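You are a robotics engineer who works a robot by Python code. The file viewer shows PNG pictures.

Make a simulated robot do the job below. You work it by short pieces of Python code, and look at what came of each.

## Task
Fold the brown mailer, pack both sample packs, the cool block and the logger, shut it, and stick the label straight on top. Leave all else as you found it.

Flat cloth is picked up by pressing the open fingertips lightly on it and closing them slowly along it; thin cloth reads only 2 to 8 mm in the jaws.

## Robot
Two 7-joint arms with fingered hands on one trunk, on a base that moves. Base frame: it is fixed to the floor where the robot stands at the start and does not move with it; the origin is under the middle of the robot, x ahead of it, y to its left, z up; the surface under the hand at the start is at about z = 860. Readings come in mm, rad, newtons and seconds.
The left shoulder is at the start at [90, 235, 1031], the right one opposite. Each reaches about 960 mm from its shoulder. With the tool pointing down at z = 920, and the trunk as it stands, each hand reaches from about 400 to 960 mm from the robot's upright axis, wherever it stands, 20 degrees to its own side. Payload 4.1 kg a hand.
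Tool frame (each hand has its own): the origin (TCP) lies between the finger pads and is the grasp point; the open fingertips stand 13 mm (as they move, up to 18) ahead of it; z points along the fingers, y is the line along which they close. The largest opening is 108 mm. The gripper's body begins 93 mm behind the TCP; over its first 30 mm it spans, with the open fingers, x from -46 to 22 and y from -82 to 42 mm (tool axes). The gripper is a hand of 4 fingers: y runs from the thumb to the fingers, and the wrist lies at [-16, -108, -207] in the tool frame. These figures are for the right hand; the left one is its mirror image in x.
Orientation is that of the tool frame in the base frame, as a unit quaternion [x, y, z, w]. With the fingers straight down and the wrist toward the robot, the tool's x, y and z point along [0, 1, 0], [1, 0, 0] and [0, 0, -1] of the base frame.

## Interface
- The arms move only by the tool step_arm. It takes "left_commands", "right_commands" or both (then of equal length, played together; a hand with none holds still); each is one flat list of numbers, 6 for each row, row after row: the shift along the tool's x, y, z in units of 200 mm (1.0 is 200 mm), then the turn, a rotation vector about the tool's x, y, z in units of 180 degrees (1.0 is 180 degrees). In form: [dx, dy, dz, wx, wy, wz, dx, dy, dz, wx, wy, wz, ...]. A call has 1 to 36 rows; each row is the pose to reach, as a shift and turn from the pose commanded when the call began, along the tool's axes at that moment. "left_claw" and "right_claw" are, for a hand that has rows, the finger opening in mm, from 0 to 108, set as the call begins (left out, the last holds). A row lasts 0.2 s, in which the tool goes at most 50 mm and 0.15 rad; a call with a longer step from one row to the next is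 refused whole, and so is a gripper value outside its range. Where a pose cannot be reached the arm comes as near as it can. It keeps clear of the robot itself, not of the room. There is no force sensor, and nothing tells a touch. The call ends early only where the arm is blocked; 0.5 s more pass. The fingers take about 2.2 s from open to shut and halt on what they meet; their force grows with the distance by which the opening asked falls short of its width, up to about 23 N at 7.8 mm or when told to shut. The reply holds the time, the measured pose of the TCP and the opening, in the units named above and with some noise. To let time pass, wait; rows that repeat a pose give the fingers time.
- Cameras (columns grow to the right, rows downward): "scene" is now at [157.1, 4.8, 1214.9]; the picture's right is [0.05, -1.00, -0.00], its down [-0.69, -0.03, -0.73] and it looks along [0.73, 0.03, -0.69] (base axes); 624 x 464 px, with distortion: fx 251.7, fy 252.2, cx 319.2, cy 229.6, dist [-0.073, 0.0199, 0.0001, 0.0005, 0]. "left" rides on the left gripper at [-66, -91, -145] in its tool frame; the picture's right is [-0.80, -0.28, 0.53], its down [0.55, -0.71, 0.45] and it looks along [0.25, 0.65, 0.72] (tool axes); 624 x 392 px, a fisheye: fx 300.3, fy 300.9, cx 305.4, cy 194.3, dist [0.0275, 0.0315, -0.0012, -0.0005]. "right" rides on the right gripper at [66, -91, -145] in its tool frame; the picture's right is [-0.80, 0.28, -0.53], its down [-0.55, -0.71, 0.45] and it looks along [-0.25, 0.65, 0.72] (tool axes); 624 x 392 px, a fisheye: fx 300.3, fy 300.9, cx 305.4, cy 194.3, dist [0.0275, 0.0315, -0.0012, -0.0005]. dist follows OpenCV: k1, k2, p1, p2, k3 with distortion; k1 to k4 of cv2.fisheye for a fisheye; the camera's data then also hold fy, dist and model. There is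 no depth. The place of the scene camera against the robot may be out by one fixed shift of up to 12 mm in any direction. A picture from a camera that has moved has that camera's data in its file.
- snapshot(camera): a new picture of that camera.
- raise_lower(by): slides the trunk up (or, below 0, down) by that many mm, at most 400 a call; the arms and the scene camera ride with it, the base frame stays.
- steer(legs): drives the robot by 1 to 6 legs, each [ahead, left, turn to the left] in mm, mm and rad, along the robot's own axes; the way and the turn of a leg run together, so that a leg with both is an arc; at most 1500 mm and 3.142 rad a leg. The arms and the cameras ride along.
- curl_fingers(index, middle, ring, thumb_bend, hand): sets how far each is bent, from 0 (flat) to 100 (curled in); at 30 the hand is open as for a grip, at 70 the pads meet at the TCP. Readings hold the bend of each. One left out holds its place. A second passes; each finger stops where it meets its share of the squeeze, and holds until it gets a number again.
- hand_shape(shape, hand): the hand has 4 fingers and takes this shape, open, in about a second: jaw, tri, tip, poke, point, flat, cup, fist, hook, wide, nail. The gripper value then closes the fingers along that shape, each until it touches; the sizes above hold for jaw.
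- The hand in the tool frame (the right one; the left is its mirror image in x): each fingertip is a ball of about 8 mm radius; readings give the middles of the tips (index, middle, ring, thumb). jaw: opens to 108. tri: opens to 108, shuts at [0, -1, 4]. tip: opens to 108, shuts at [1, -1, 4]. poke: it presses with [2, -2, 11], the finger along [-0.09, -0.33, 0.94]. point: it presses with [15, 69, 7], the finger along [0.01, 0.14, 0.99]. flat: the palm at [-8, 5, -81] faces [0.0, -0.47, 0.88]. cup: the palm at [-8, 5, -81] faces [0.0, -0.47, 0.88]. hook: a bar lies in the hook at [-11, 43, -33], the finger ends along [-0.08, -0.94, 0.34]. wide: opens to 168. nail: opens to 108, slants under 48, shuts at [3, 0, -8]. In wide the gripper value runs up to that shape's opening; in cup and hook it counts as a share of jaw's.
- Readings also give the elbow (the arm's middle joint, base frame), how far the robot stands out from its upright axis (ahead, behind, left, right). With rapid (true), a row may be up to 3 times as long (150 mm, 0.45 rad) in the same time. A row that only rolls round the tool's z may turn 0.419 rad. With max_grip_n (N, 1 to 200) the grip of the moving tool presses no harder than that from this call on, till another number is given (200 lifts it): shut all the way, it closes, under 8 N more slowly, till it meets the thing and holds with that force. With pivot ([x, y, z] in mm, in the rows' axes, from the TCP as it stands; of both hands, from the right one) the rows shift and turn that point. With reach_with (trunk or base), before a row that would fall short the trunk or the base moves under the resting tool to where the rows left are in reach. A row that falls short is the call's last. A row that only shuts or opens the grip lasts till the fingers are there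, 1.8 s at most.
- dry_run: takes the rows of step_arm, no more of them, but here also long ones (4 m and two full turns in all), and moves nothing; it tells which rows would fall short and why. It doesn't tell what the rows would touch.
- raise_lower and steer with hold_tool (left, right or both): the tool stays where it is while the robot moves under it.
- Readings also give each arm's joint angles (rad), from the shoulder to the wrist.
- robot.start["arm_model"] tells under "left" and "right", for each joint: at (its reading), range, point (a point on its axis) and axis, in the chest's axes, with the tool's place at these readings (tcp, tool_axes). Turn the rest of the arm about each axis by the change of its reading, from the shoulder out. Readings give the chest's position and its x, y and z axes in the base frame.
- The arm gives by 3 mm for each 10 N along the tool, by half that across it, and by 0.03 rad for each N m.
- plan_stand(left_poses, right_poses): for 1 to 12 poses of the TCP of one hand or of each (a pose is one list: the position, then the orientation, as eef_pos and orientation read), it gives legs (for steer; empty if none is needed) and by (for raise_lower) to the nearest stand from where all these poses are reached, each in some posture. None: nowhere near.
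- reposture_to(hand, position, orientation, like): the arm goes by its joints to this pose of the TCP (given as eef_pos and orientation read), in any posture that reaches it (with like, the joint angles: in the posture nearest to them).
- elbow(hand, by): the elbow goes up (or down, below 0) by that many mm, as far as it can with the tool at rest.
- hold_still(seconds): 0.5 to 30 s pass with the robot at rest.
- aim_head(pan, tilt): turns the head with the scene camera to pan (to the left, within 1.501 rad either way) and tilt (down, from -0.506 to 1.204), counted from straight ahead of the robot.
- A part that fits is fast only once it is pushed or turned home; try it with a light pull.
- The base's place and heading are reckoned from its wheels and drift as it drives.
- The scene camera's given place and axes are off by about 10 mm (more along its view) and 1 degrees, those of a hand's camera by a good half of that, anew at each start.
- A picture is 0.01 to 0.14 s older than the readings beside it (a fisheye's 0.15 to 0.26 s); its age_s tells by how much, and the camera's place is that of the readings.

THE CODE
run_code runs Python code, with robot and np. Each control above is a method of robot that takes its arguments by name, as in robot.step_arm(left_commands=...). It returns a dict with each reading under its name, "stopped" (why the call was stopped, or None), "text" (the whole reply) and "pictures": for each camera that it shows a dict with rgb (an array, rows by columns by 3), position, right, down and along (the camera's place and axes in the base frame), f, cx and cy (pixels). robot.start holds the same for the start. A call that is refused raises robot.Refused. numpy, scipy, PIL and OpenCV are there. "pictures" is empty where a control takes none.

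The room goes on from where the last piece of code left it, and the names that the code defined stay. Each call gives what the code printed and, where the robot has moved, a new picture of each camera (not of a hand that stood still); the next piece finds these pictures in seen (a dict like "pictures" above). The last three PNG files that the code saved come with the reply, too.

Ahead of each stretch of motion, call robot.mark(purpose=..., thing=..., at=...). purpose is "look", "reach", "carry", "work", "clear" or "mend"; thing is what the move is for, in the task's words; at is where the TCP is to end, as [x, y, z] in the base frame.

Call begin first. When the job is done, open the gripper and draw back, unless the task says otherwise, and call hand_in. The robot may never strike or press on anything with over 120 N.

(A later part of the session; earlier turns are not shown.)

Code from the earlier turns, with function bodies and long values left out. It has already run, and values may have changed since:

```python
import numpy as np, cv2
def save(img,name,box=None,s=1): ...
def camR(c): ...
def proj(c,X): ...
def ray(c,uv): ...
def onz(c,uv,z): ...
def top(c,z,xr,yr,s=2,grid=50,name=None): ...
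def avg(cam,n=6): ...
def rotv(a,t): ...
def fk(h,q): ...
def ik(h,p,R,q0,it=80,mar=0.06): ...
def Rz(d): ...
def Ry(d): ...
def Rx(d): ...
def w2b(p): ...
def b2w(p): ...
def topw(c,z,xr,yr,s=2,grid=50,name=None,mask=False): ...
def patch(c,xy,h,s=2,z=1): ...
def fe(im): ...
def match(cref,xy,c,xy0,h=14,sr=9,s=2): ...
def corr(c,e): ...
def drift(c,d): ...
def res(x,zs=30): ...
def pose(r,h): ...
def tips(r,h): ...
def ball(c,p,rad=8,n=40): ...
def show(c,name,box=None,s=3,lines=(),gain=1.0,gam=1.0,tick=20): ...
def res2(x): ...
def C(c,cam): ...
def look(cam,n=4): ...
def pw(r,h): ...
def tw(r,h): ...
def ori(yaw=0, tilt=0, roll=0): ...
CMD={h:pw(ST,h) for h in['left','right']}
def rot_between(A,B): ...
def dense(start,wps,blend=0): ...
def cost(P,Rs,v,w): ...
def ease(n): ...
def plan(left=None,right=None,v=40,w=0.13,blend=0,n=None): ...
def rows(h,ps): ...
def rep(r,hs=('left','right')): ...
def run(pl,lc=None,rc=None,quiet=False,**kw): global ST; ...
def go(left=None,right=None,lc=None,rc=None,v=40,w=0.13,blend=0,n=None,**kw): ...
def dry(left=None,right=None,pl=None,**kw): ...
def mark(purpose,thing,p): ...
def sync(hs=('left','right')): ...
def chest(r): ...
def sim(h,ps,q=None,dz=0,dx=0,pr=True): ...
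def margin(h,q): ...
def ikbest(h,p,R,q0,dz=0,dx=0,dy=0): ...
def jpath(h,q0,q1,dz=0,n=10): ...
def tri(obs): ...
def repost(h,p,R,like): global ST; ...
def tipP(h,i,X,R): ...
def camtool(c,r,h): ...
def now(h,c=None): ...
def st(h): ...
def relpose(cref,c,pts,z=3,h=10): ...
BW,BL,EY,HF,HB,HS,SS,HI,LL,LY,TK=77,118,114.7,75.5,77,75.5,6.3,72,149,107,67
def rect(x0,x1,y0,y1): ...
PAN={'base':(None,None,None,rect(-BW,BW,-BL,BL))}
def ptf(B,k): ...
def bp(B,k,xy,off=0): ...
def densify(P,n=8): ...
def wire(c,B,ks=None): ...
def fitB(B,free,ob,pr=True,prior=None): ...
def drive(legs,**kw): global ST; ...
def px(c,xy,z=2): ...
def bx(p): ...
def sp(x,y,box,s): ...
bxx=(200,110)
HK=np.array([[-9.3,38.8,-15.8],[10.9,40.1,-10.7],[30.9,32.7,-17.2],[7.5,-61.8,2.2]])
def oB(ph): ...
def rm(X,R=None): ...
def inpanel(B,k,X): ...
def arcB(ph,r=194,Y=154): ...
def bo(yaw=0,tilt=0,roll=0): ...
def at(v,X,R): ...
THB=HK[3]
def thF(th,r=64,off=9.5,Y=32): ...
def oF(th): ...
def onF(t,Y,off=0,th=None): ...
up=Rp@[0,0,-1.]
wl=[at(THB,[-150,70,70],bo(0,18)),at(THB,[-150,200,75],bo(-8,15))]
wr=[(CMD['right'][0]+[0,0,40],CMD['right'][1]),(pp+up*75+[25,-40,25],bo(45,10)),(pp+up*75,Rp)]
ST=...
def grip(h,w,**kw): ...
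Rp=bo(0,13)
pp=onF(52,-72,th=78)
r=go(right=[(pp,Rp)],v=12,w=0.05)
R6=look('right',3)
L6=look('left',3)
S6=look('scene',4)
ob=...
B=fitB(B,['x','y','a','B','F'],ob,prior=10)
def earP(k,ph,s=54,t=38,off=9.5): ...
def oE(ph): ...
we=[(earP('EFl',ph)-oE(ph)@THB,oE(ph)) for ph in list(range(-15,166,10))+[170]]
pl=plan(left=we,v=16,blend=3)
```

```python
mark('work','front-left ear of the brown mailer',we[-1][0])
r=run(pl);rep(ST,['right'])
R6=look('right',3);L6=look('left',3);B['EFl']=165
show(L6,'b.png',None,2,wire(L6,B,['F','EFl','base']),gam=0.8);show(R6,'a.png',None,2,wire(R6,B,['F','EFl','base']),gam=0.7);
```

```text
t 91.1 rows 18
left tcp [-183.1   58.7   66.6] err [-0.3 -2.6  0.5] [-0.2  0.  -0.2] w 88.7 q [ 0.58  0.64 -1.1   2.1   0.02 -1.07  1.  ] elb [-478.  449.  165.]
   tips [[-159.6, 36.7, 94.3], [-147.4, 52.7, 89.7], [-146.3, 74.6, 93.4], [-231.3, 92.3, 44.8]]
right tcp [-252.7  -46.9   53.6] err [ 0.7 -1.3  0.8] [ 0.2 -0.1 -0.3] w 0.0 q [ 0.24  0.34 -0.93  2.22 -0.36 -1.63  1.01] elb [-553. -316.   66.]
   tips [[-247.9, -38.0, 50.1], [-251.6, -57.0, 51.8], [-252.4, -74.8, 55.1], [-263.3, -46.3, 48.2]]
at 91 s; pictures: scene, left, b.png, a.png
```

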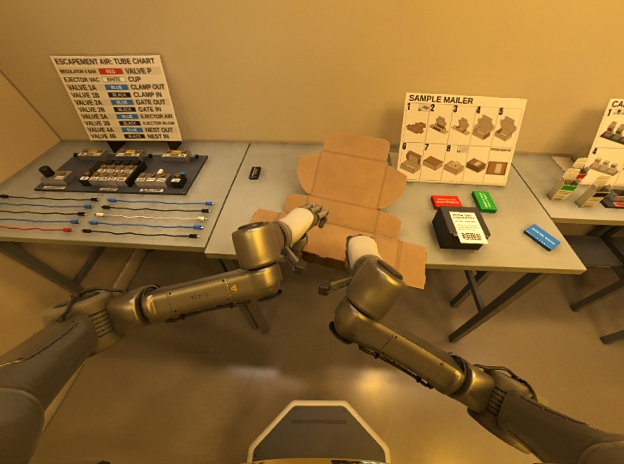

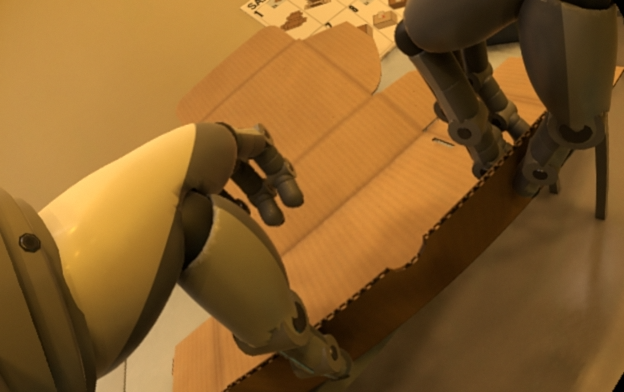

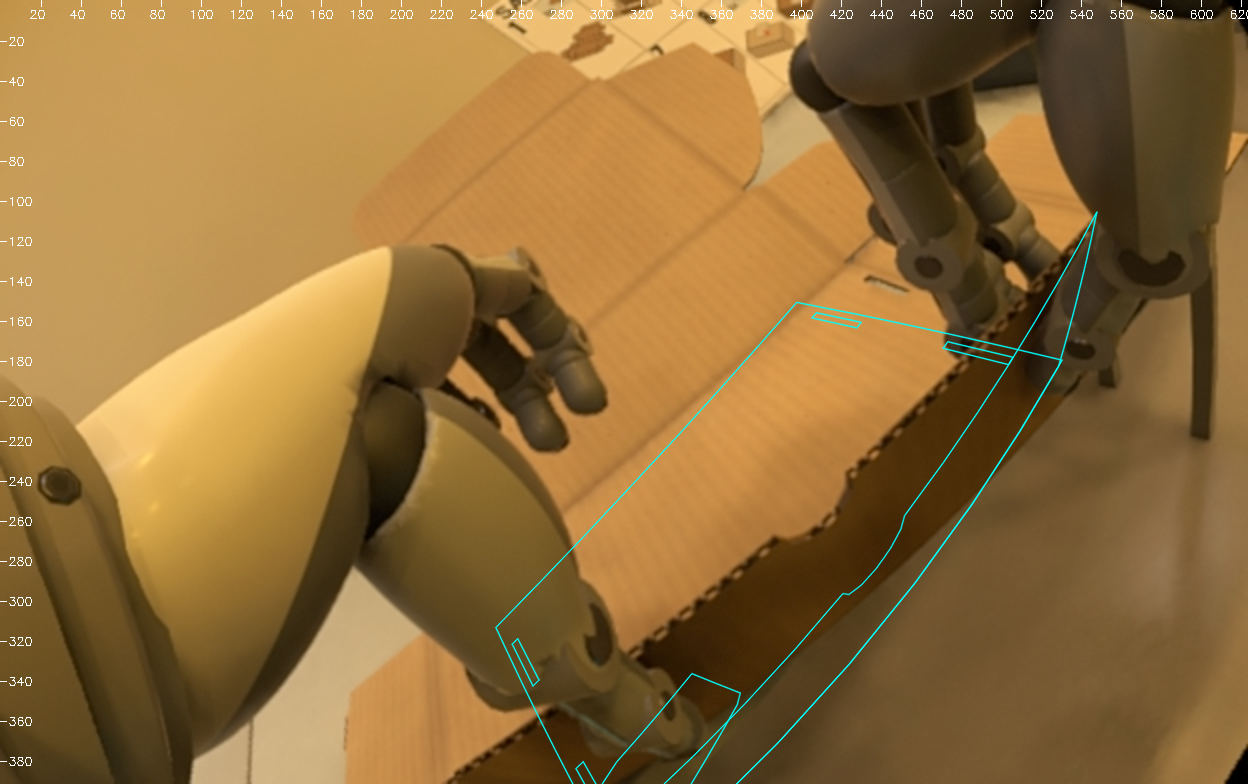

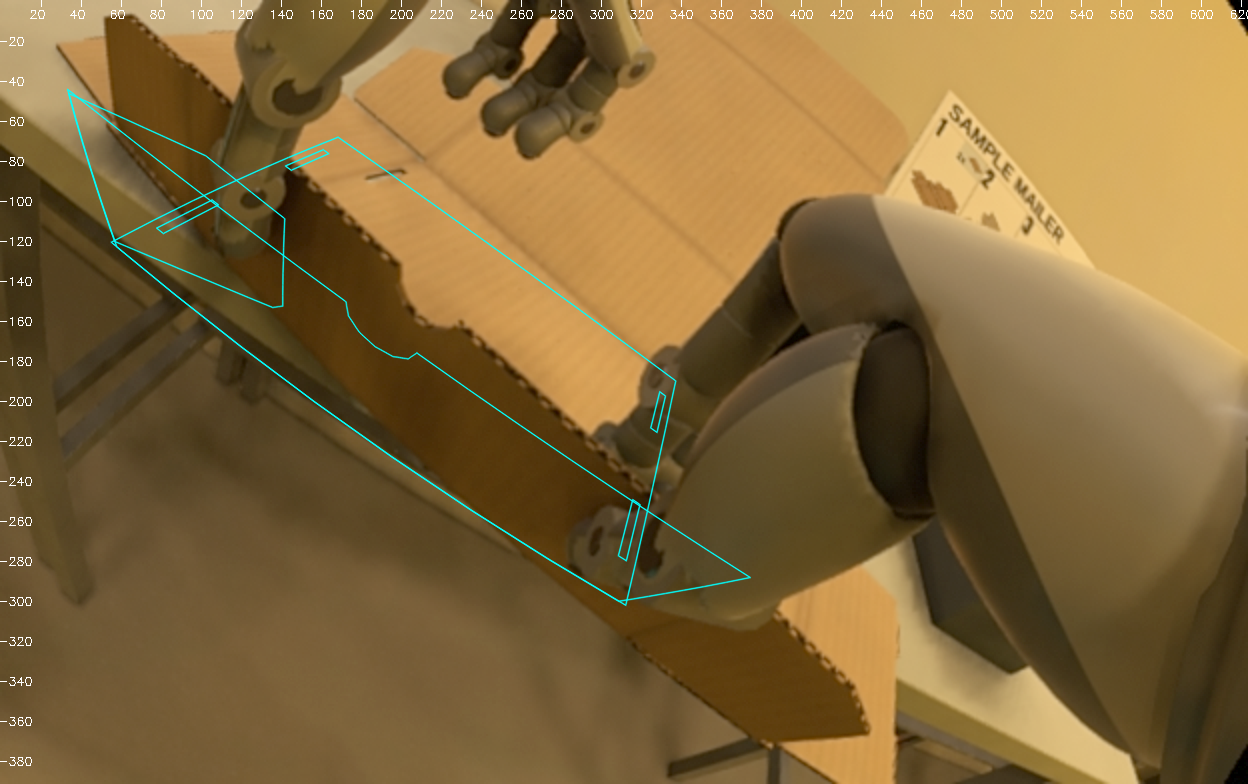

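```python
B['EFl']=0;B.update(a=-16,x=-150,y=10)
ob=[(L6,'F',(-152.5,10.5),(388,268)),(L6,'F',(-152.5,-10.5),(424,236)),(L6,'L',(154,-107),(372,94)),(L6,'base',(41.5,-111.7),(443,142)),(L6,'L',(303,-107),(298,38)),(L6,'Il',(72,271.8),(175,346)),
(R6,'F',(-152.5,10.5),(199,131)),(R6,'F',(-152.5,-10.5),(230,161)),(R6,'EFr',(-135,-186),(433,365)),(R6,'EFl',(-135,186),(52,10)),(R6,'Il',(-72,271.8),(28,23)),(R6,'base',(41.5,111.7),(192,87)),(R6,'EBl',(85,186),(177,47))]
B=fitB(B,['x','y','a','B','F','EFl'],ob,prior=15)
print(inpanel(B,'F',tw(ST,'left')),inpanel(B,'F',tw(ST,'right')))
```

```text
{'x': -153.7, 'y': 6.0, 'a': -14.4, 'B': 40.5, 'F': 76.2, 'EFl': 0.0} res [ 1.9 -0.8  0.5  0.7  0.   1.3  0.1  0.7  0.6 -0.5  1.6 -0.5  0.9  0.2 -1.8 -3.2  0.2 -3.1 -0.3 -3.5 -1.1 -1.6  0.6  0.4  1.1 -2. ]
[[-151.71   28.22   83.76]
 [-145.33   46.72   90.32]
 [-149.96   68.25   86.88]
 [-123.33   64.26   -8.86]] [[-124.6   -66.04    8.17]
 [-125.97  -85.4     9.71]
 [-128.31 -102.76   14.04]
 [-125.82  -77.88   -4.76]]
at 91 s; pictures: none, as the robot has not moved
```

```python
Rl=ori(-15,17)
def wt(X,R,v=None): return (np.array(X,float)-R@(THB if v is None else v),R)
wl=[wt([-243,100,92],Rl),wt([-205,113,98],Rl),wt([-193,116,48],Rl),wt([-249,124,45],Rl)]
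pl=plan(left=wl,v=24,blend=8)
r=dry(pl=pl)
if 'every row' in r['text']:
    mark('mend','brown mailer',wl[-1][0])
    r=run(pl)
    R6=look('right',3);L6=look('left',3);B.update(x=-163,y=30,a=2,F=70)
    show(L6,'b.png',None,2,wire(L6,B),gam=0.8);show(R6,'a.png',None,2,wire(R6,B),gam=0.7)
```

```text
10 every row is in reach
left fingertips at the last pose, as now bent (base frame): [[402.0, 381.0, 951.0], [406.0, 400.0, 947.0], [399.0, 421.0, 950.0], [312.0, 405.0, 905.0]]
t 93.6 rows 10
left tcp [-195.5  100.9   65.6] err [-1.  -0.7  0.4] [-0.1 -0.3  0. ] w 87.8 q [ 0.51  0.63 -1.06  2.16 -0.07 -1.26  1.1 ] elb [-501.  448.  148.]
   tips [[-167.2, 84.2, 92.5], [-158.8, 102.4, 87.8], [-162.3, 124.1, 91.7], [-249.5, 122.2, 46.5]]
at 94 s; pictures: scene, left, b.png, a.png
```

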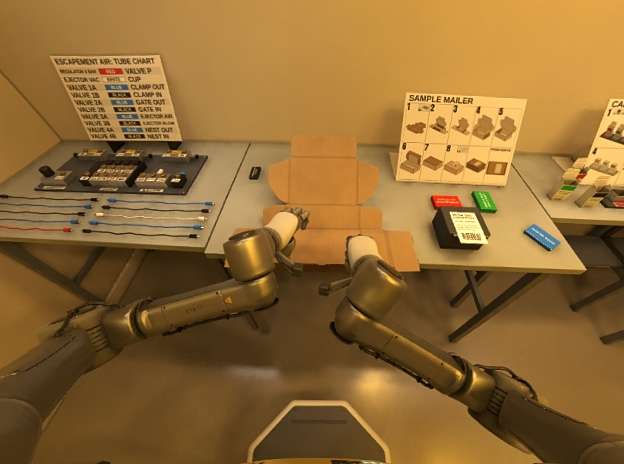

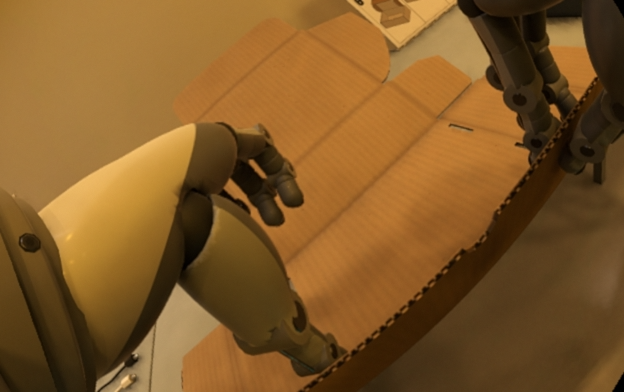

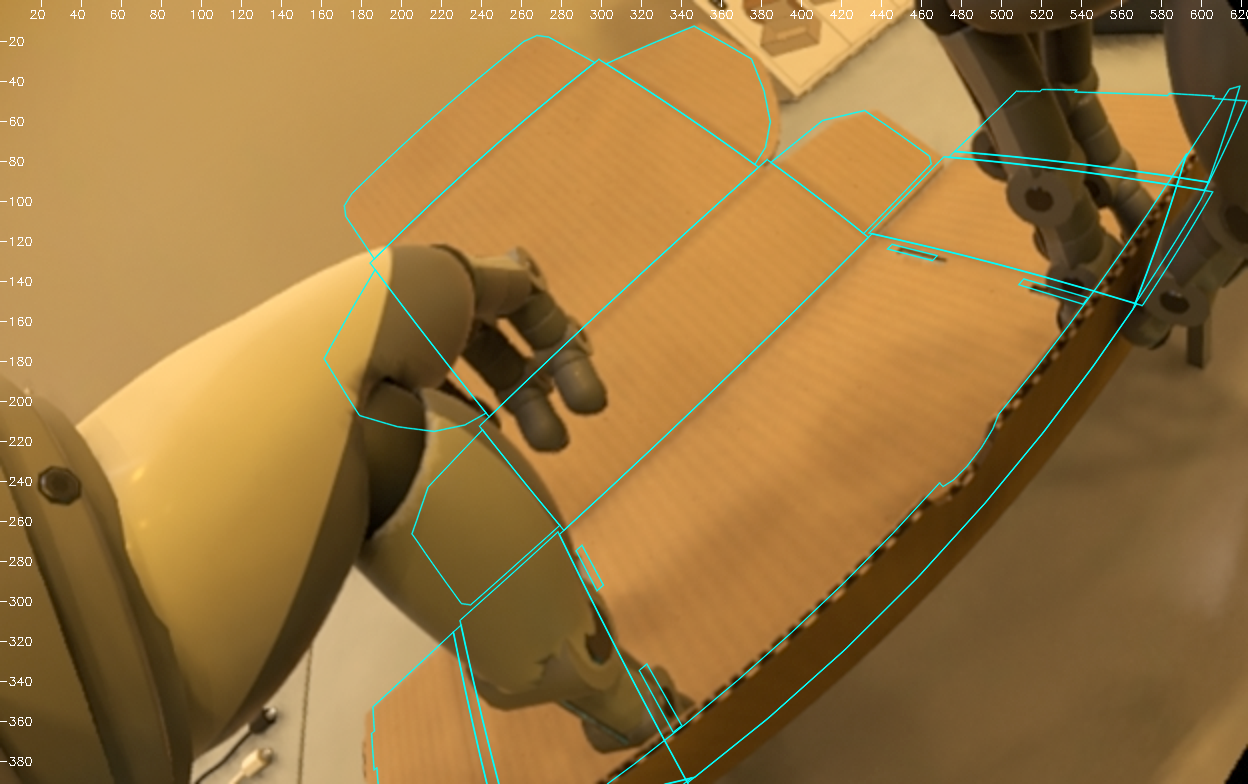

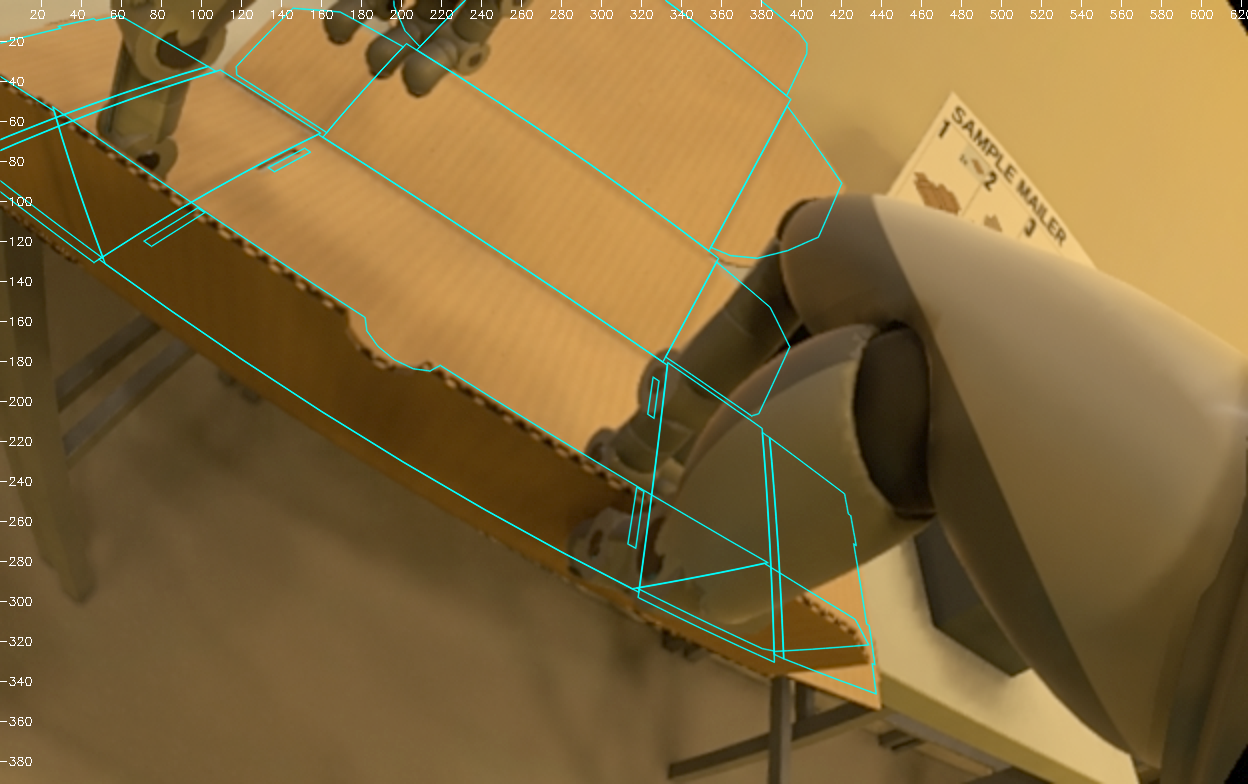

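```python
ob=[(L6,'F',(-152.5,10.5),(472,246)),(L6,'L',(154,-107),(382,83)),(L6,'base',(41.5,-111.7),(460,127)),(L6,'EBr',(135,-186),(436,55)),(L6,'Il',(72,271.8),(183,355)),
(R6,'F',(-152.5,10.5),(173,158)),(R6,'F',(-152.5,-10.5),(215,181)),(R6,'EFr',(-135,-186),(433,331)),(R6,'Ir',(-72,-271.8),(440,354)),(R6,'base',(41.5,111.7),(139,79))]
B=fitB(B,['x','y','a','F'],ob,prior=15)
p0,R0_=CMD['right'];up=R0_@[0,0,-1.]
RH=bo(78,0);ph=bx([4,-80,7.5])
mark('clear','front wall of the brown mailer',p0+up*55)
r=run({'right':[(p0,R0_),(p0+up*3,R0_)]},rc=108,quiet=True)
wr=[(p0+up*55,R0_),(bx([-40,-85,100]),bo(45,5)),(ph+[0,0,45],RH),(ph+[0,0,14],RH),(ph,RH)]
B['F']=71
wl=[(CMD['left'][0]+[8,0,10],CMD['left'][1]),(CMD['left'][0]+[4,8,52],CMD['left'][1]),at(THB,[-125,160,92],oE(0)),(earP('EFl',-15,off=11)-oE(0)@THB,oE(0))]
pl=plan(left=wl,right=wr,v=30,blend=8)
r=dry(pl=pl)
if 'every row' in r['text']:
    mark('reach','base and front-left ear of the brown mailer',ph)
    r=run(pl);print(ST['right_fingertips'])
    R6=look('right',3);L6=look('left',3)
    show(L6,'b.png',None,2,wire(L6,B),gam=0.8);show(R6,'a.png',None,2,wire(R6,B),gam=0.7)
```

```text
{'x': -169.8, 'y': 31.1, 'a': 1.5, 'F': 72.1} res [-0.8  1.2  0.3  0.2  0.1  0.2  0.4 -0.5  2.4  0.9  2.3 -0.1 -1.5  1.8  1.  -3.4 -2.1 -0.1  1.7  1.1]
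16 every row is in reach
left fingertips at the last pose, as now bent (base frame): [[355.0, 454.0, 936.0], [356.0, 474.0, 931.0], [346.0, 494.0, 935.0], [264.0, 464.0, 890.0]]
right fingertips at the last pose, as now bent (base frame): [[419.0, 311.0, 865.0], [438.0, 311.0, 865.0], [456.0, 312.0, 868.0], [434.0, 189.0, 866.0]]
t 101.4 rows 16
left tcp [-228.5  178.3   48.9] err [ 0.8  0.2 -1.1] [-0.4 -0.  -0.1] w 87.9 q [ 0.36  0.76 -1.01  2.25 -0.16 -1.27  1.19] elb [-563.  496.  152.]
   tips [[-198.0, 166.0, 75.7], [-192.3, 185.2, 70.8], [-198.9, 206.2, 74.7], [-285.1, 191.3, 30.1]]
right tcp [-164.3  -45.1   14.1] err [-0.6  3.7  6.6] [ 1.3 -0.5  0.1] w 105.1 q [ 0.64  0.65 -0.78  1.84  1.16 -1.13 -0.38] elb [-417. -397.  188.]
   tips [[-161.9, 16.8, 11.4], [-144.0, 13.6, 12.0], [-125.5, 11.2, 14.3], [-167.2, -107.5, 10.7]]
[[8.9, 61.2, 4.1], [-9.3, 61.3, 3.6], [-27.9, 62.4, 1.4], [-8.4, -62.0, 1.9]]
at 101 s; pictures: scene, right, left, b.png, a.png
```

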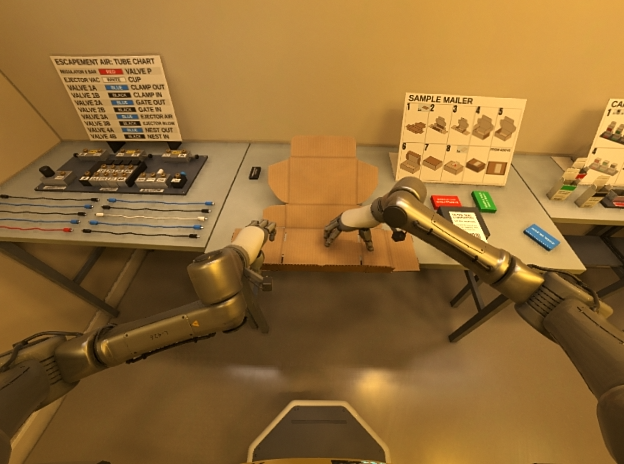

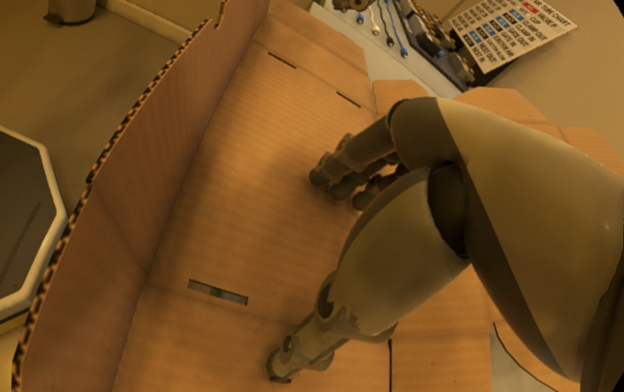

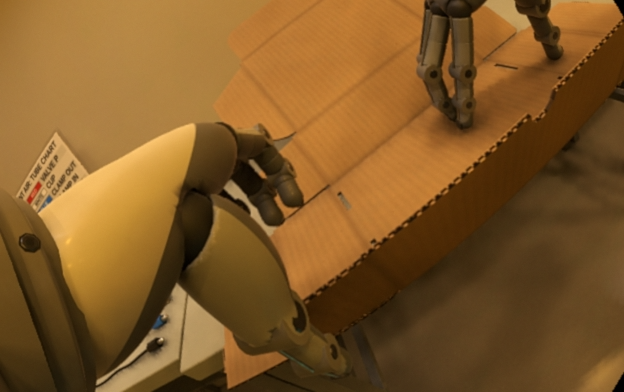

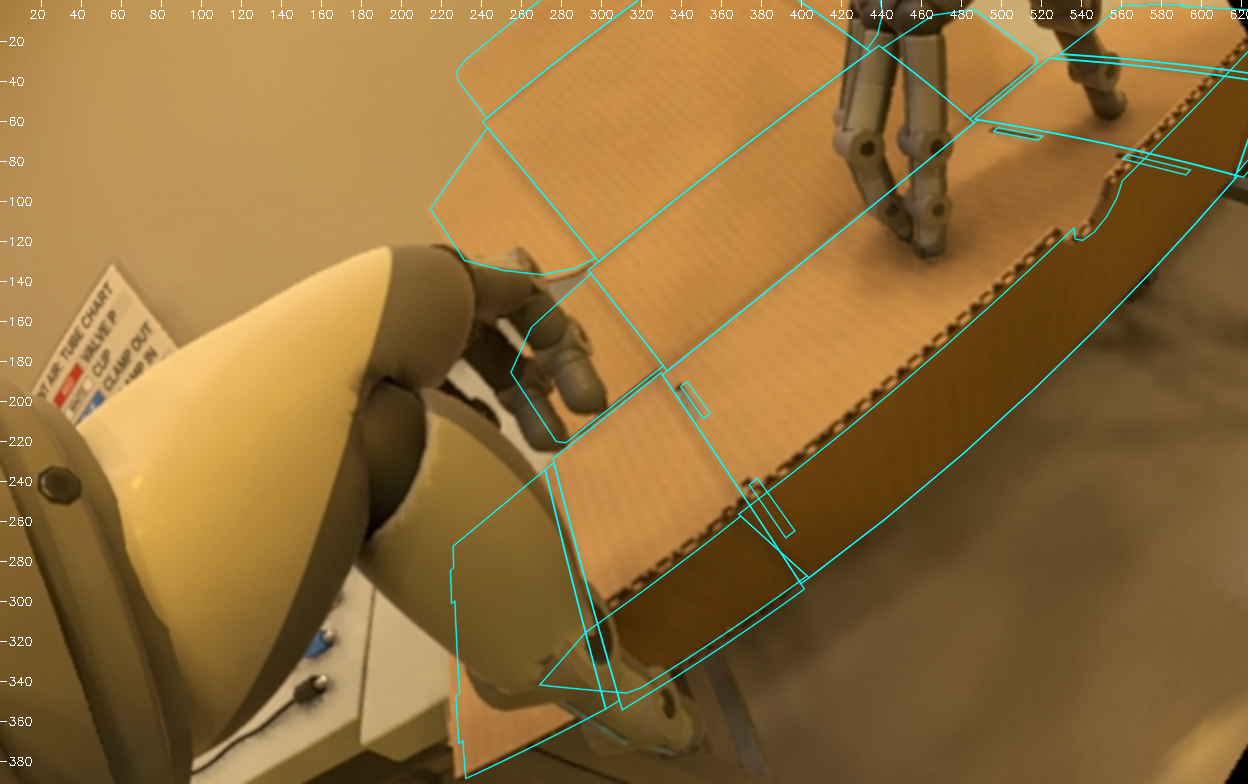

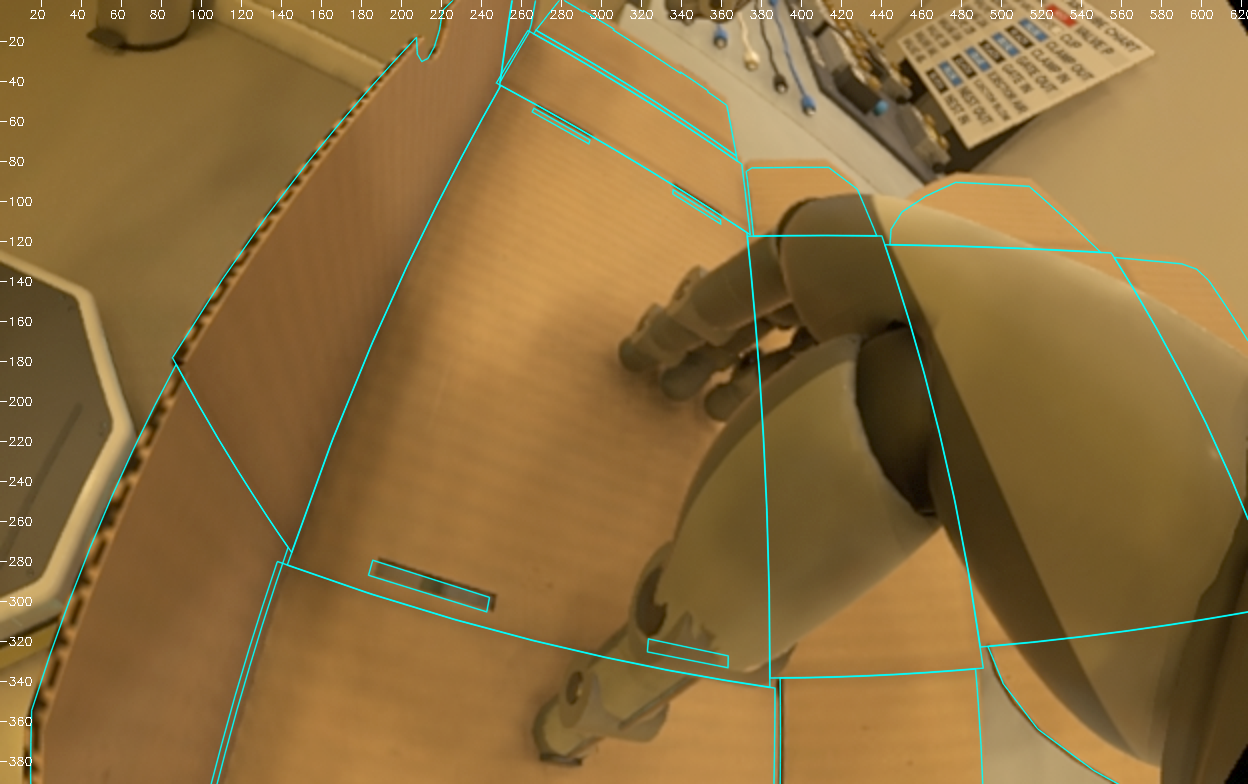

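```python
B['F']=73
def earP(k,ph,s=54,t=32,off=10,give=12):
    b=dict(B);b[k]=ph;sx=-1 if k[1]=='F' else 1;sy=1 if k[2]=='l' else -1
    b[k[1]]=B[k[1]]+give*np.cos(np.radians(ph))*np.clip(ph/20,0,1)
    return bp(b,k,(sx*(77+t),sy*(EY+s)),-off)
def oE(ph): return bo(np.interp(ph,[0,90,175],[-8,-10,-10]),np.interp(ph,[0,90,175],[20,18,14]),np.interp(ph,[0,90,175],[0,-6,0]))
print(oE(90)@[0,0,1])
we=[(earP('EFl',ph)-oE(ph)@THB,oE(ph)) for ph in list(range(-5,166,10))+[170]]
for i in(0,5,10,15,18): print((HK@we[i][1].T+we[i][0]).round().tolist())
pl=plan(left=we[:10],v=15,blend=3);r=dry(left=we)
if 'every row' in r['text']:
    mark('work','front-left ear of the brown mailer',we[-1][0])
    r=run(pl)
    R6=look('right',3);L6=look('left',3);B['EFl']=85
    show(L6,'b.png',None,2,wire(L6,B,['F','EFl','base']),gam=0.8);show(R6,'a.png',None,2,wire(R6,B,['F','EFl','base']),gam=0.7)
```

```text
[ 0.29 -0.15 -0.95]
[[-189.0, 169.0, 80.0], [-183.0, 189.0, 75.0], [-190.0, 210.0, 79.0], [-274.0, 196.0, 28.0]]
[[-139.0, 162.0, 89.0], [-133.0, 182.0, 83.0], [-139.0, 203.0, 86.0], [-225.0, 190.0, 38.0]]
[[-121.0, 122.0, 99.0], [-115.0, 141.0, 92.0], [-120.0, 162.0, 94.0], [-208.0, 150.0, 49.0]]
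[[-140.0, 76.0, 93.0], [-134.0, 96.0, 87.0], [-139.0, 117.0, 91.0], [-228.0, 106.0, 48.0]]
[[-157.0, 62.0, 81.0], [-152.0, 82.0, 77.0], [-158.0, 103.0, 81.0], [-247.0, 92.0, 39.0]]
6 every row is in reach
left fingertips at the last pose, as now bent (base frame): [[414.0, 360.0, 941.0], [415.0, 380.0, 937.0], [406.0, 400.0, 940.0], [321.0, 373.0, 900.0]]
t 103.7 rows 9
left tcp [-150.5  143.7   68.8] err [ 1.3 -0.2 -0.3] [-0.1 -0.2  0. ] w 89.0 q [ 0.51  0.71 -0.97  2.08  0.   -1.12  1.18] elb [-507.  478.  167.]
   tips [[-121.0, 132.0, 97.0], [-114.1, 150.3, 90.5], [-119.4, 171.9, 92.4], [-206.9, 159.9, 47.4]]
at 105 s; pictures: scene, right, left, b.png, a.png
```

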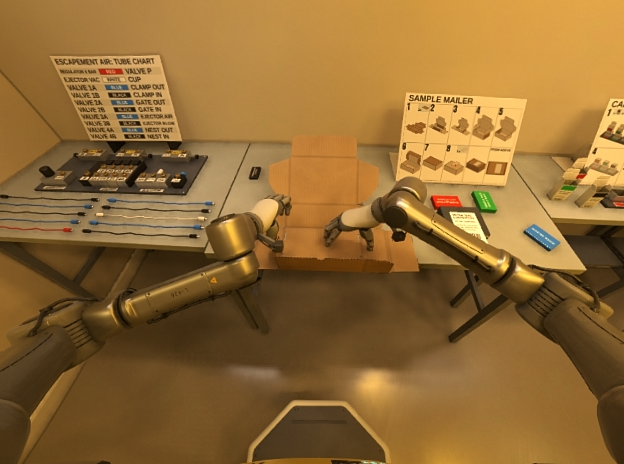

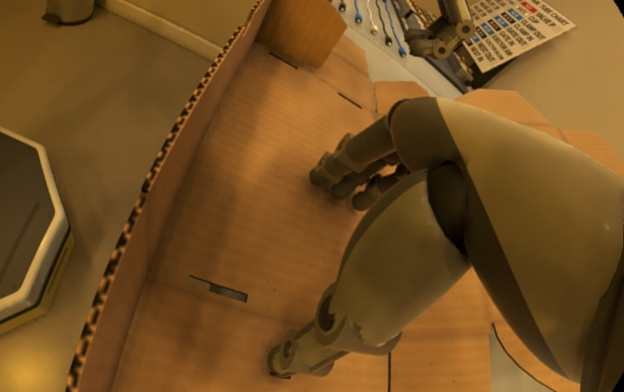

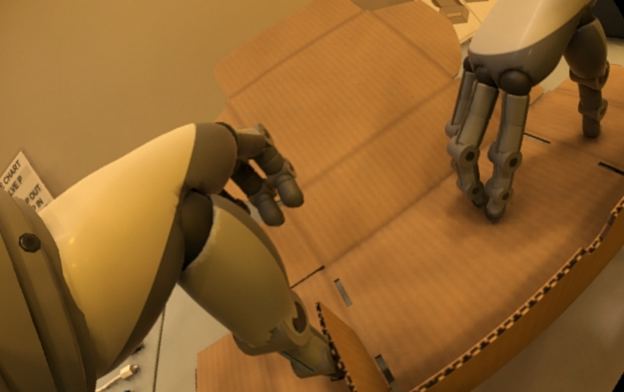

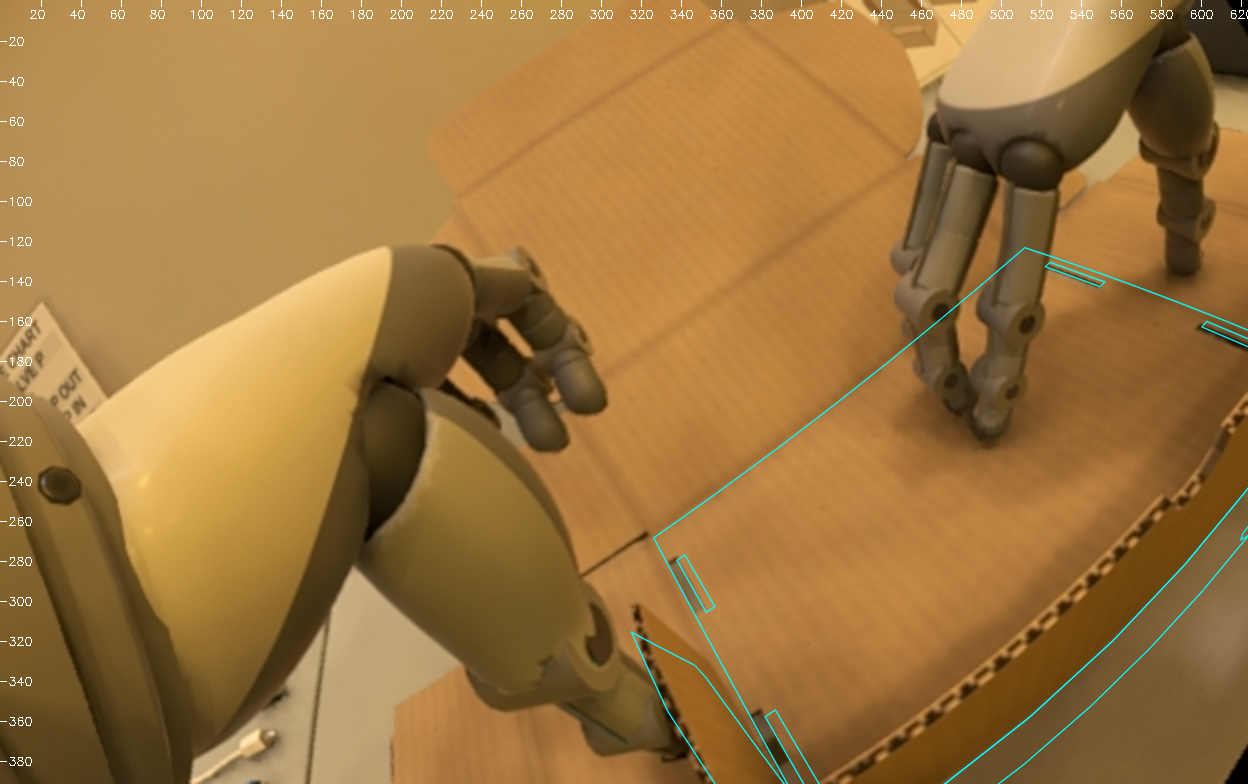

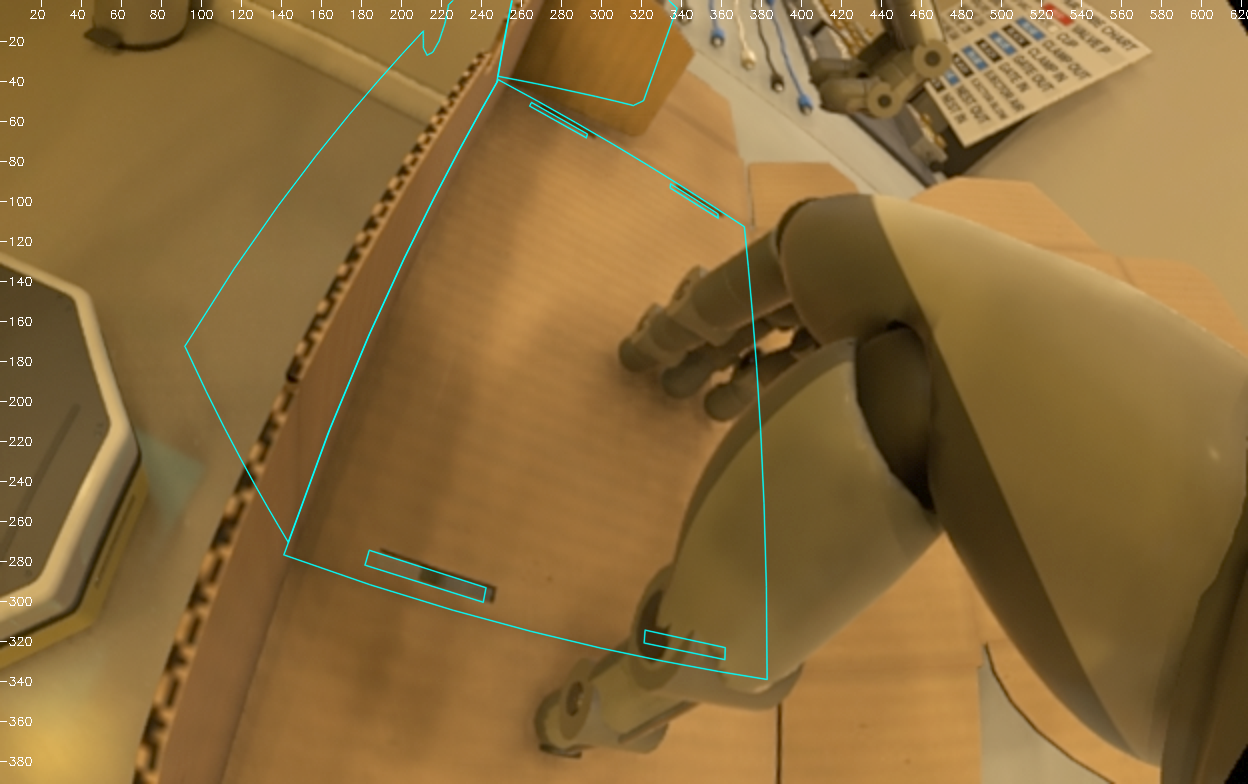

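```python
import inspect
print([ (np.round(w[0],1).tolist()) for w in we])
print(B)
c=look('scene',3); show(c,'s.png',(200,110,450,330),4)
```

```text
[[-218.3, 182.1, 51.4], [-207.8, 184.0, 54.8], [-195.3, 184.2, 57.2], [-184.7, 182.7, 58.0], [-176.2, 179.5, 59.2], [-168.7, 174.8, 60.7], [-162.3, 168.7, 62.5], [-157.2, 161.4, 64.7], [-153.7, 153.0, 66.9], [-151.8, 143.9, 69.1], [-151.5, 134.4, 70.8], [-152.7, 124.7, 71.8], [-155.4, 115.1, 72.0], [-159.5, 105.9, 71.3], [-164.8, 97.4, 69.6], [-171.0, 89.7, 66.9], [-177.9, 83.3, 63.3], [-185.4, 78.2, 58.9], [-189.3, 76.2, 56.6]]
{'F': 73, 'B': 40.46819824423106, 'L': 0, 'T': 0, 'EFl': 85, 'EBl': 0.0, 'Sl': 0.0, 'Pl': 0.0, 'Il': 0.0, 'Wl': 0.0, 'EFr': 0, 'EBr': 0.0, 'Sr': 0.0, 'Pr': 0.0, 'Ir': 0.0, 'Wr': 0.0, 'x': -169.75186755601632, 'y': 31.089558682871264, 'a': 1.4876294788361089, 'z': 1.8, 'pitch': 0.05876477239473208}
at 108 s; pictures: s.png
```

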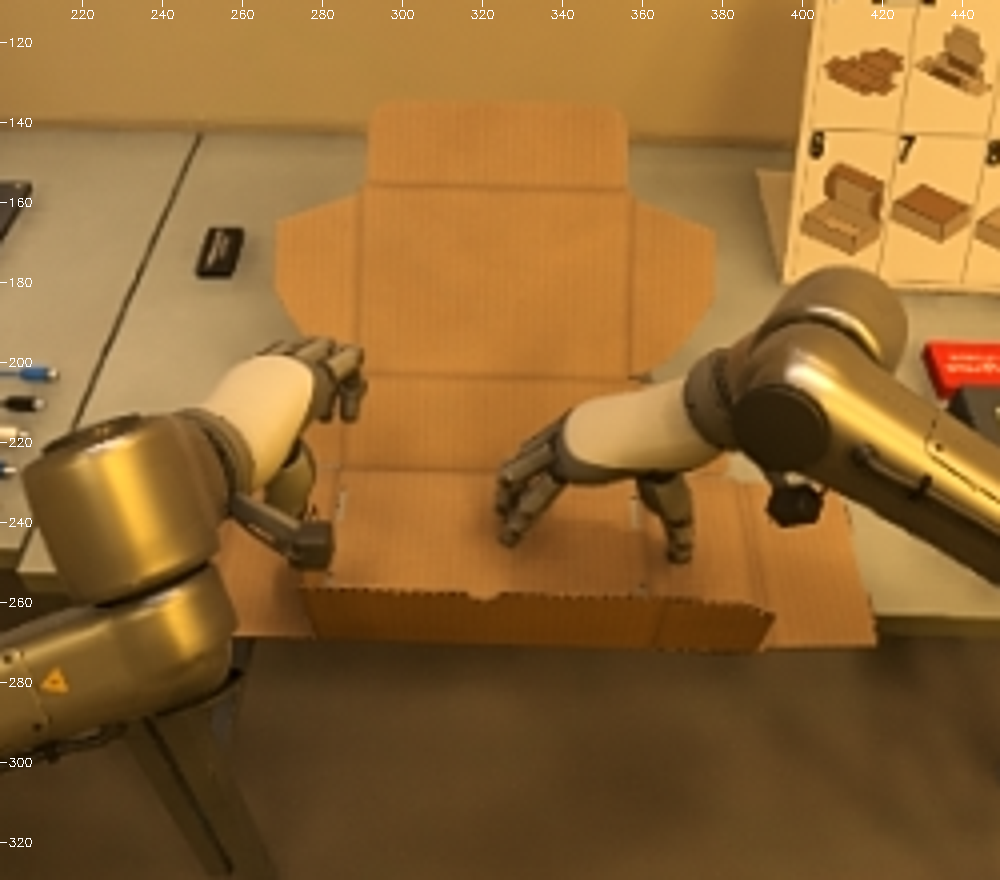

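```python
rep(ST)
cl=look('left',2); cr=look('right',2)
b=dict(B); b['F']=85; b['EFl']=88
show(cl,'l.png',None,2,wire(cl,b,['F','EFl','base']),gam=0.8); show(cr,'r.png',None,2,wire(cr,b,['F','EFl','base']),gam=0.8)
for i,w in enumerate(we): print(i,(w[0]+w[1]@THB).round(1), w[1][:,2].round(2), w[1][:,1].round(2))
print(PAN)
```

```text
left tcp [-150.5  143.7   68.8] err [ 1.3 -0.2 -0.3] [-0.1 -0.2  0. ] w 89.0 q [ 0.51  0.71 -0.97  2.08  0.   -1.12  1.18] elb [-507.  478.  167.]
   tips [[-121.0, 132.0, 97.0], [-114.1, 150.3, 90.5], [-119.4, 171.9, 92.4], [-206.9, 159.9, 47.4]]
right tcp [-162.8  -44.9   13.5] err [0.9 3.8 6. ] [ 1.3 -0.6 -0.1] w 101.2 q [ 0.64  0.65 -0.78  1.84  1.16 -1.13 -0.38] elb [-417. -400.  188.]
   tips [[-160.3, 16.9, 10.8], [-141.1, 15.1, 11.2], [-123.9, 11.3, 13.8], [-166.6, -105.1, 10.1]]
0 [-274.4  196.1   28.2] [ 0.34 -0.04 -0.94] [ 0.93 -0.11  0.34]
1 [-263.9  198.1   31.7] [ 0.34 -0.05 -0.94] [ 0.93 -0.11  0.34]
2 [-251.4  198.5   34.2] [ 0.33 -0.06 -0.94] [ 0.93 -0.11  0.34]
3 [-240.8  197.2   35.2] [ 0.33 -0.07 -0.94] [ 0.94 -0.12  0.33]
4 [-232.4  194.2   36.5] [ 0.32 -0.08 -0.94] [ 0.94 -0.12  0.33]
5 [-224.8  189.7   38.1] [ 0.32 -0.09 -0.94] [ 0.94 -0.12  0.33]
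6 [-218.4  183.7   40.1] [ 0.31 -0.11 -0.94] [ 0.94 -0.13  0.32]
7 [-213.4  176.6   42.4] [ 0.3  -0.12 -0.95] [ 0.94 -0.13  0.32]
8 [-209.8  168.4   44.8] [ 0.3  -0.13 -0.95] [ 0.94 -0.14  0.31]
9 [-208.   159.5   47.2] [ 0.29 -0.14 -0.95] [ 0.94 -0.14  0.31]
10 [-207.7  150.1   49.2] [ 0.29 -0.14 -0.95] [ 0.94 -0.14  0.31]
11 [-209.1  140.5   50.7] [ 0.28 -0.13 -0.95] [ 0.94 -0.14  0.3 ]
12 [-212.1  131.    51.5] [ 0.27 -0.12 -0.95] [ 0.95 -0.14  0.29]
13 [-216.3  121.8   51.3] [ 0.27 -0.1  -0.96] [ 0.95 -0.14  0.28]
14 [-221.8  113.4   50.2] [ 0.26 -0.09 -0.96] [ 0.95 -0.14  0.27]
15 [-228.2  105.8   48.1] [ 0.26 -0.08 -0.96] [ 0.95 -0.14  0.27]
16 [-235.3   99.4   45.1] [ 0.25 -0.06 -0.97] [ 0.96 -0.14  0.26]
17 [-242.9   94.3   41.3] [ 0.25 -0.05 -0.97] [ 0.96 -0.14  0.25]
18 [-246.9   92.4   39.2] [ 0.24 -0.04 -0.97] [ 0.96 -0.14  0.25]
{'base': (None, None, None, [(-77, -118), (77, -118), (77, 118), (-77, 118)]), 'F': ('base', (-77, 0), (0, 1), [(-77, -114.7), (-77, 114.7), (-152.5, 114.7), (np.float64(-152.5), np.float64(10.5)), (np.float64(-147.25), np.float64(9.093266739736606)), (np.float64(-143.4067332602634), np.float64(5.250000000000001)), (np.float64(-142.0), np.float64(6.429395695523604e-16)), (np.float64(-143.4067332602634), np.float64(-5.249999999999997)), (np.float64(-147.25), np.float64(-9.093266739736604)), (np.float64(-152.5), np.float64(-10.5)), (-152.5, -114.7)]), 'B': ('base', (77, 0), (0, -1), [(77, -114.7), (154, -114.7), (154, 114.7), (77, 114.7)]), 'L': ('B', (154, 0), (0, -1), [(154, -107), (303, -107), (303, 107), (154, 107)]), 'T': ('L', (303, 0), (0, -1), [(303, -103), (303, 103), (356, 101), (366, 97), (370, 87), (370, -87), (366, -97), (356, -101)]), 'EFl': ('F', (0, 114.7), (1, 0), [(-80.5, 114.7), (-81, 182), (-85, 186), (-135, 186), (-148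, 161), (-151, 114.7)]), 'EBl': ('B', (0, 114.7), (1, 0), [(80.5, 114.7), (81, 182), (85, 186), (135, 186), (149, 161), (151, 114.7)]), 'Sl': ('base', (0, 118), (1, 0), [(-79.5, 118), (79.5, 118), (79.5, 193.5), (-79.5, 193.5)]), 'Pl': ('Sl', (0, 193.5), (1, 0), [(-75.5, 193.5), (75.5, 193.5), (75.5, 199.8), (-75.5, 199.8)]), 'Il': ('Pl', (0, 199.8), (1, 0), [(-75.5, 199.8), (75.5, 199.8), (72, 271.8), (54, 271.8), (54, 274.3), (29, 274.3), (29, 271.8), (-29, 271.8), (-29, 274.3), (-54, 274.3), (-54, 271.8), (-72, 271.8)]), 'Wl': ('L', (0, 107), (1, 0), [(157, 107), (161, 121), (172, 138), (192, 155), (218, 172), (272, 172), (295, 107)]), 'EFr': ('F', (0, -114.7), (-1, 0), [(-80.5, -114.7), (-81, -182), (-85, -186), (-135, -186), (-148, -161), (-151, -114.7)]), 'EBr': ('B', (0, -114.7), (-1, 0), [(80.5, -114.7), (81, -182), (85, -186), (135, -186), (149, -161), (151, -114.7)]), 'Sr': ('base', (0, -118), (-1, 0), [(-79.5, -118), (79.5, -118), (79.5, -193.5), (-79.5, -193.5)]), 'Pr': ('Sr', (0, -193.5), (-1, 0), [(-75.5, -193.5), (75.5, -193.5), (75.5, -199.8), (-75.5, -199.8)]), 'Ir': ('Pr', (0, -199.8), (-1, 0), [(-75.5, -199.8), (75.5, -199.8), (72, -271.8), (54, -271.8), (54, -274.3), (29, -274.3), (29, -271.8), (-29, -271.8), (-29, -274.3), (-54, -274.3), (-54, -271.8), (-72, -271.8)]), 'Wr': ('L', (0, -107), (-1, 0), [(157, -107), (161, -121), (172, -138), (192, -155), (218, -172), (272, -172), (295, -107)])}
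at 110 s; pictures: l.png, r.png
```

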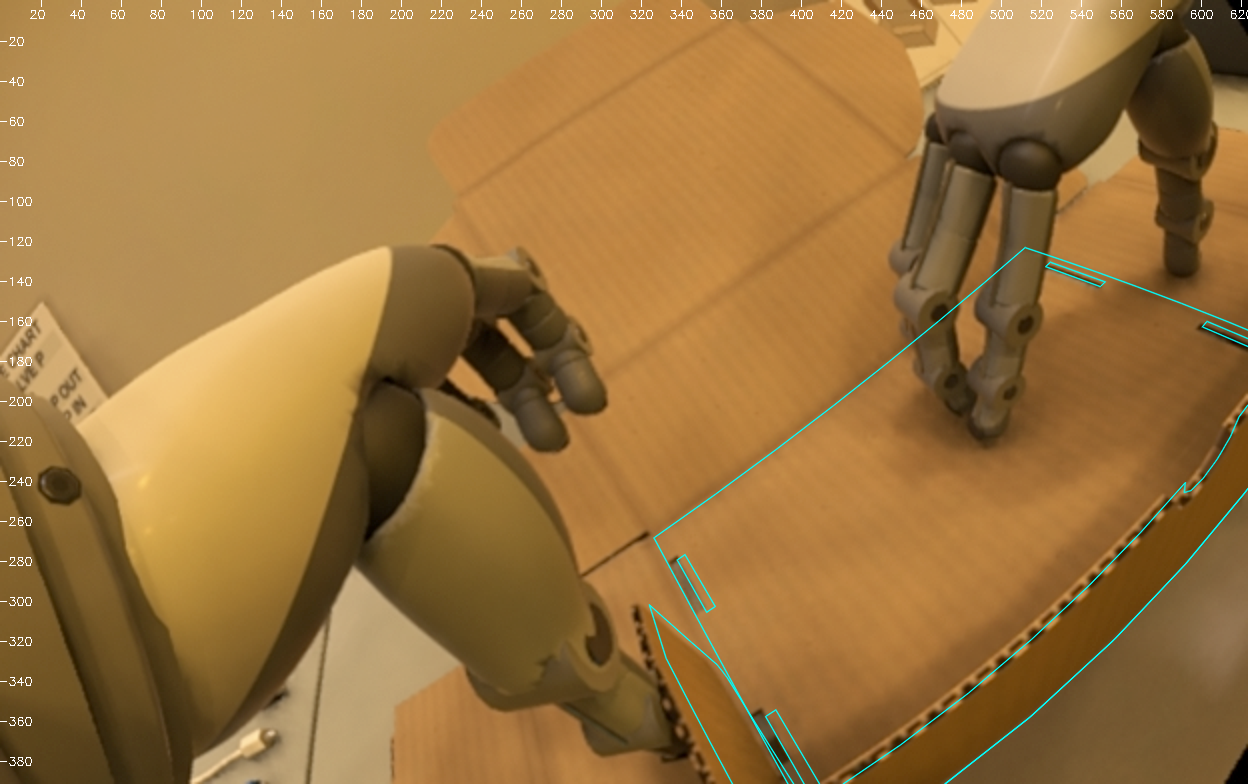

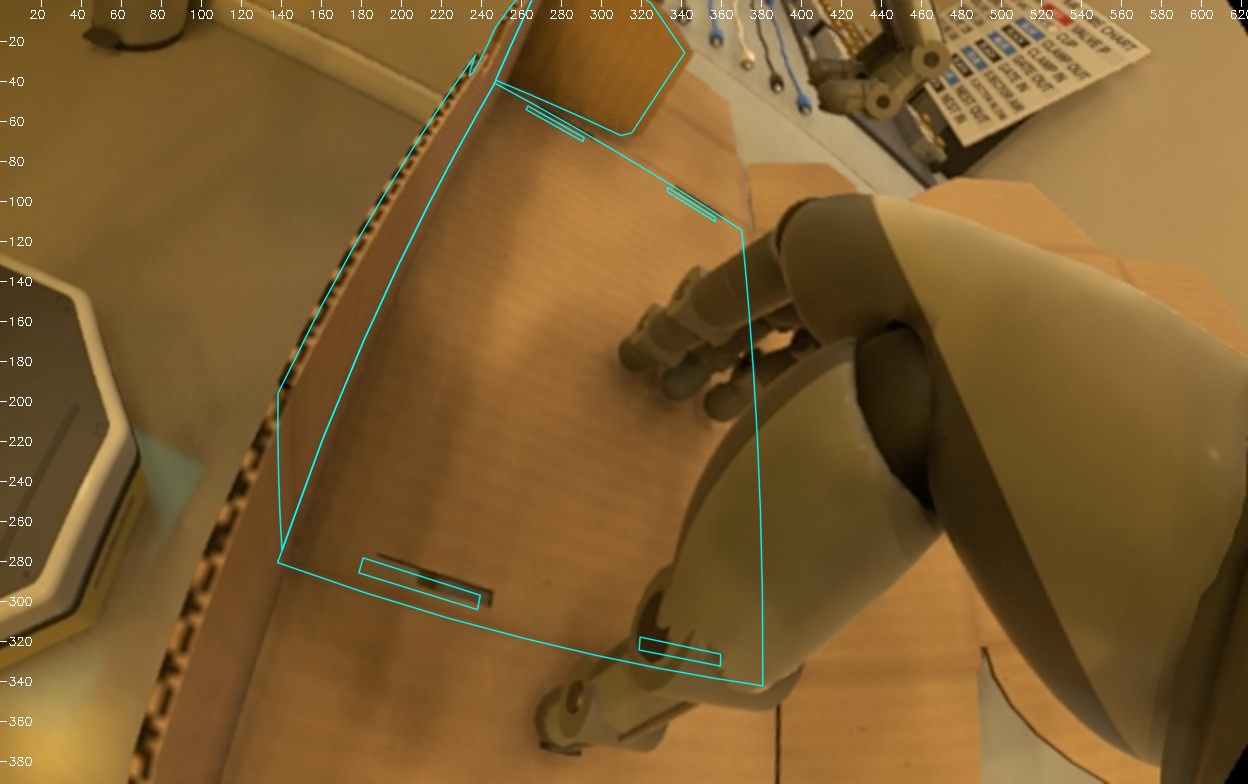

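```python
mark('work','front-left ear of the mailer',we[-1][0])
r=go(left=we[10:17],v=25)
cl=look('left',2); cr=look('right',2); c=look('scene',2)
b=dict(B); b['F']=70; b['EFl']=150
show(cl,'l.png',None,2,wire(cl,b,['F','EFl','base']),gam=0.8); show(cr,'r.png',None,2,wire(cr,b,['F','EFl','base']),gam=0.8); show(c,'s.png',(220,170,420,310),5,wire(c,b,['F','EFl','base']))
```

```text
t 112.2 rows 3
left tcp [-177.    84.4   61.7] err [ 1.   1.1 -1.6] [-0.2  0.   0.2] w 87.9 q [ 0.57  0.56 -1.07  2.08 -0.05 -1.36  1.19] elb [-479.  426.  149.]
   tips [[-145.9, 71.3, 87.4], [-139.7, 90.3, 82.1], [-145.4, 111.5, 85.9], [-233.5, 100.2, 44.5]]
at 114 s; pictures: scene, left, l.png, r.png, s.png
```

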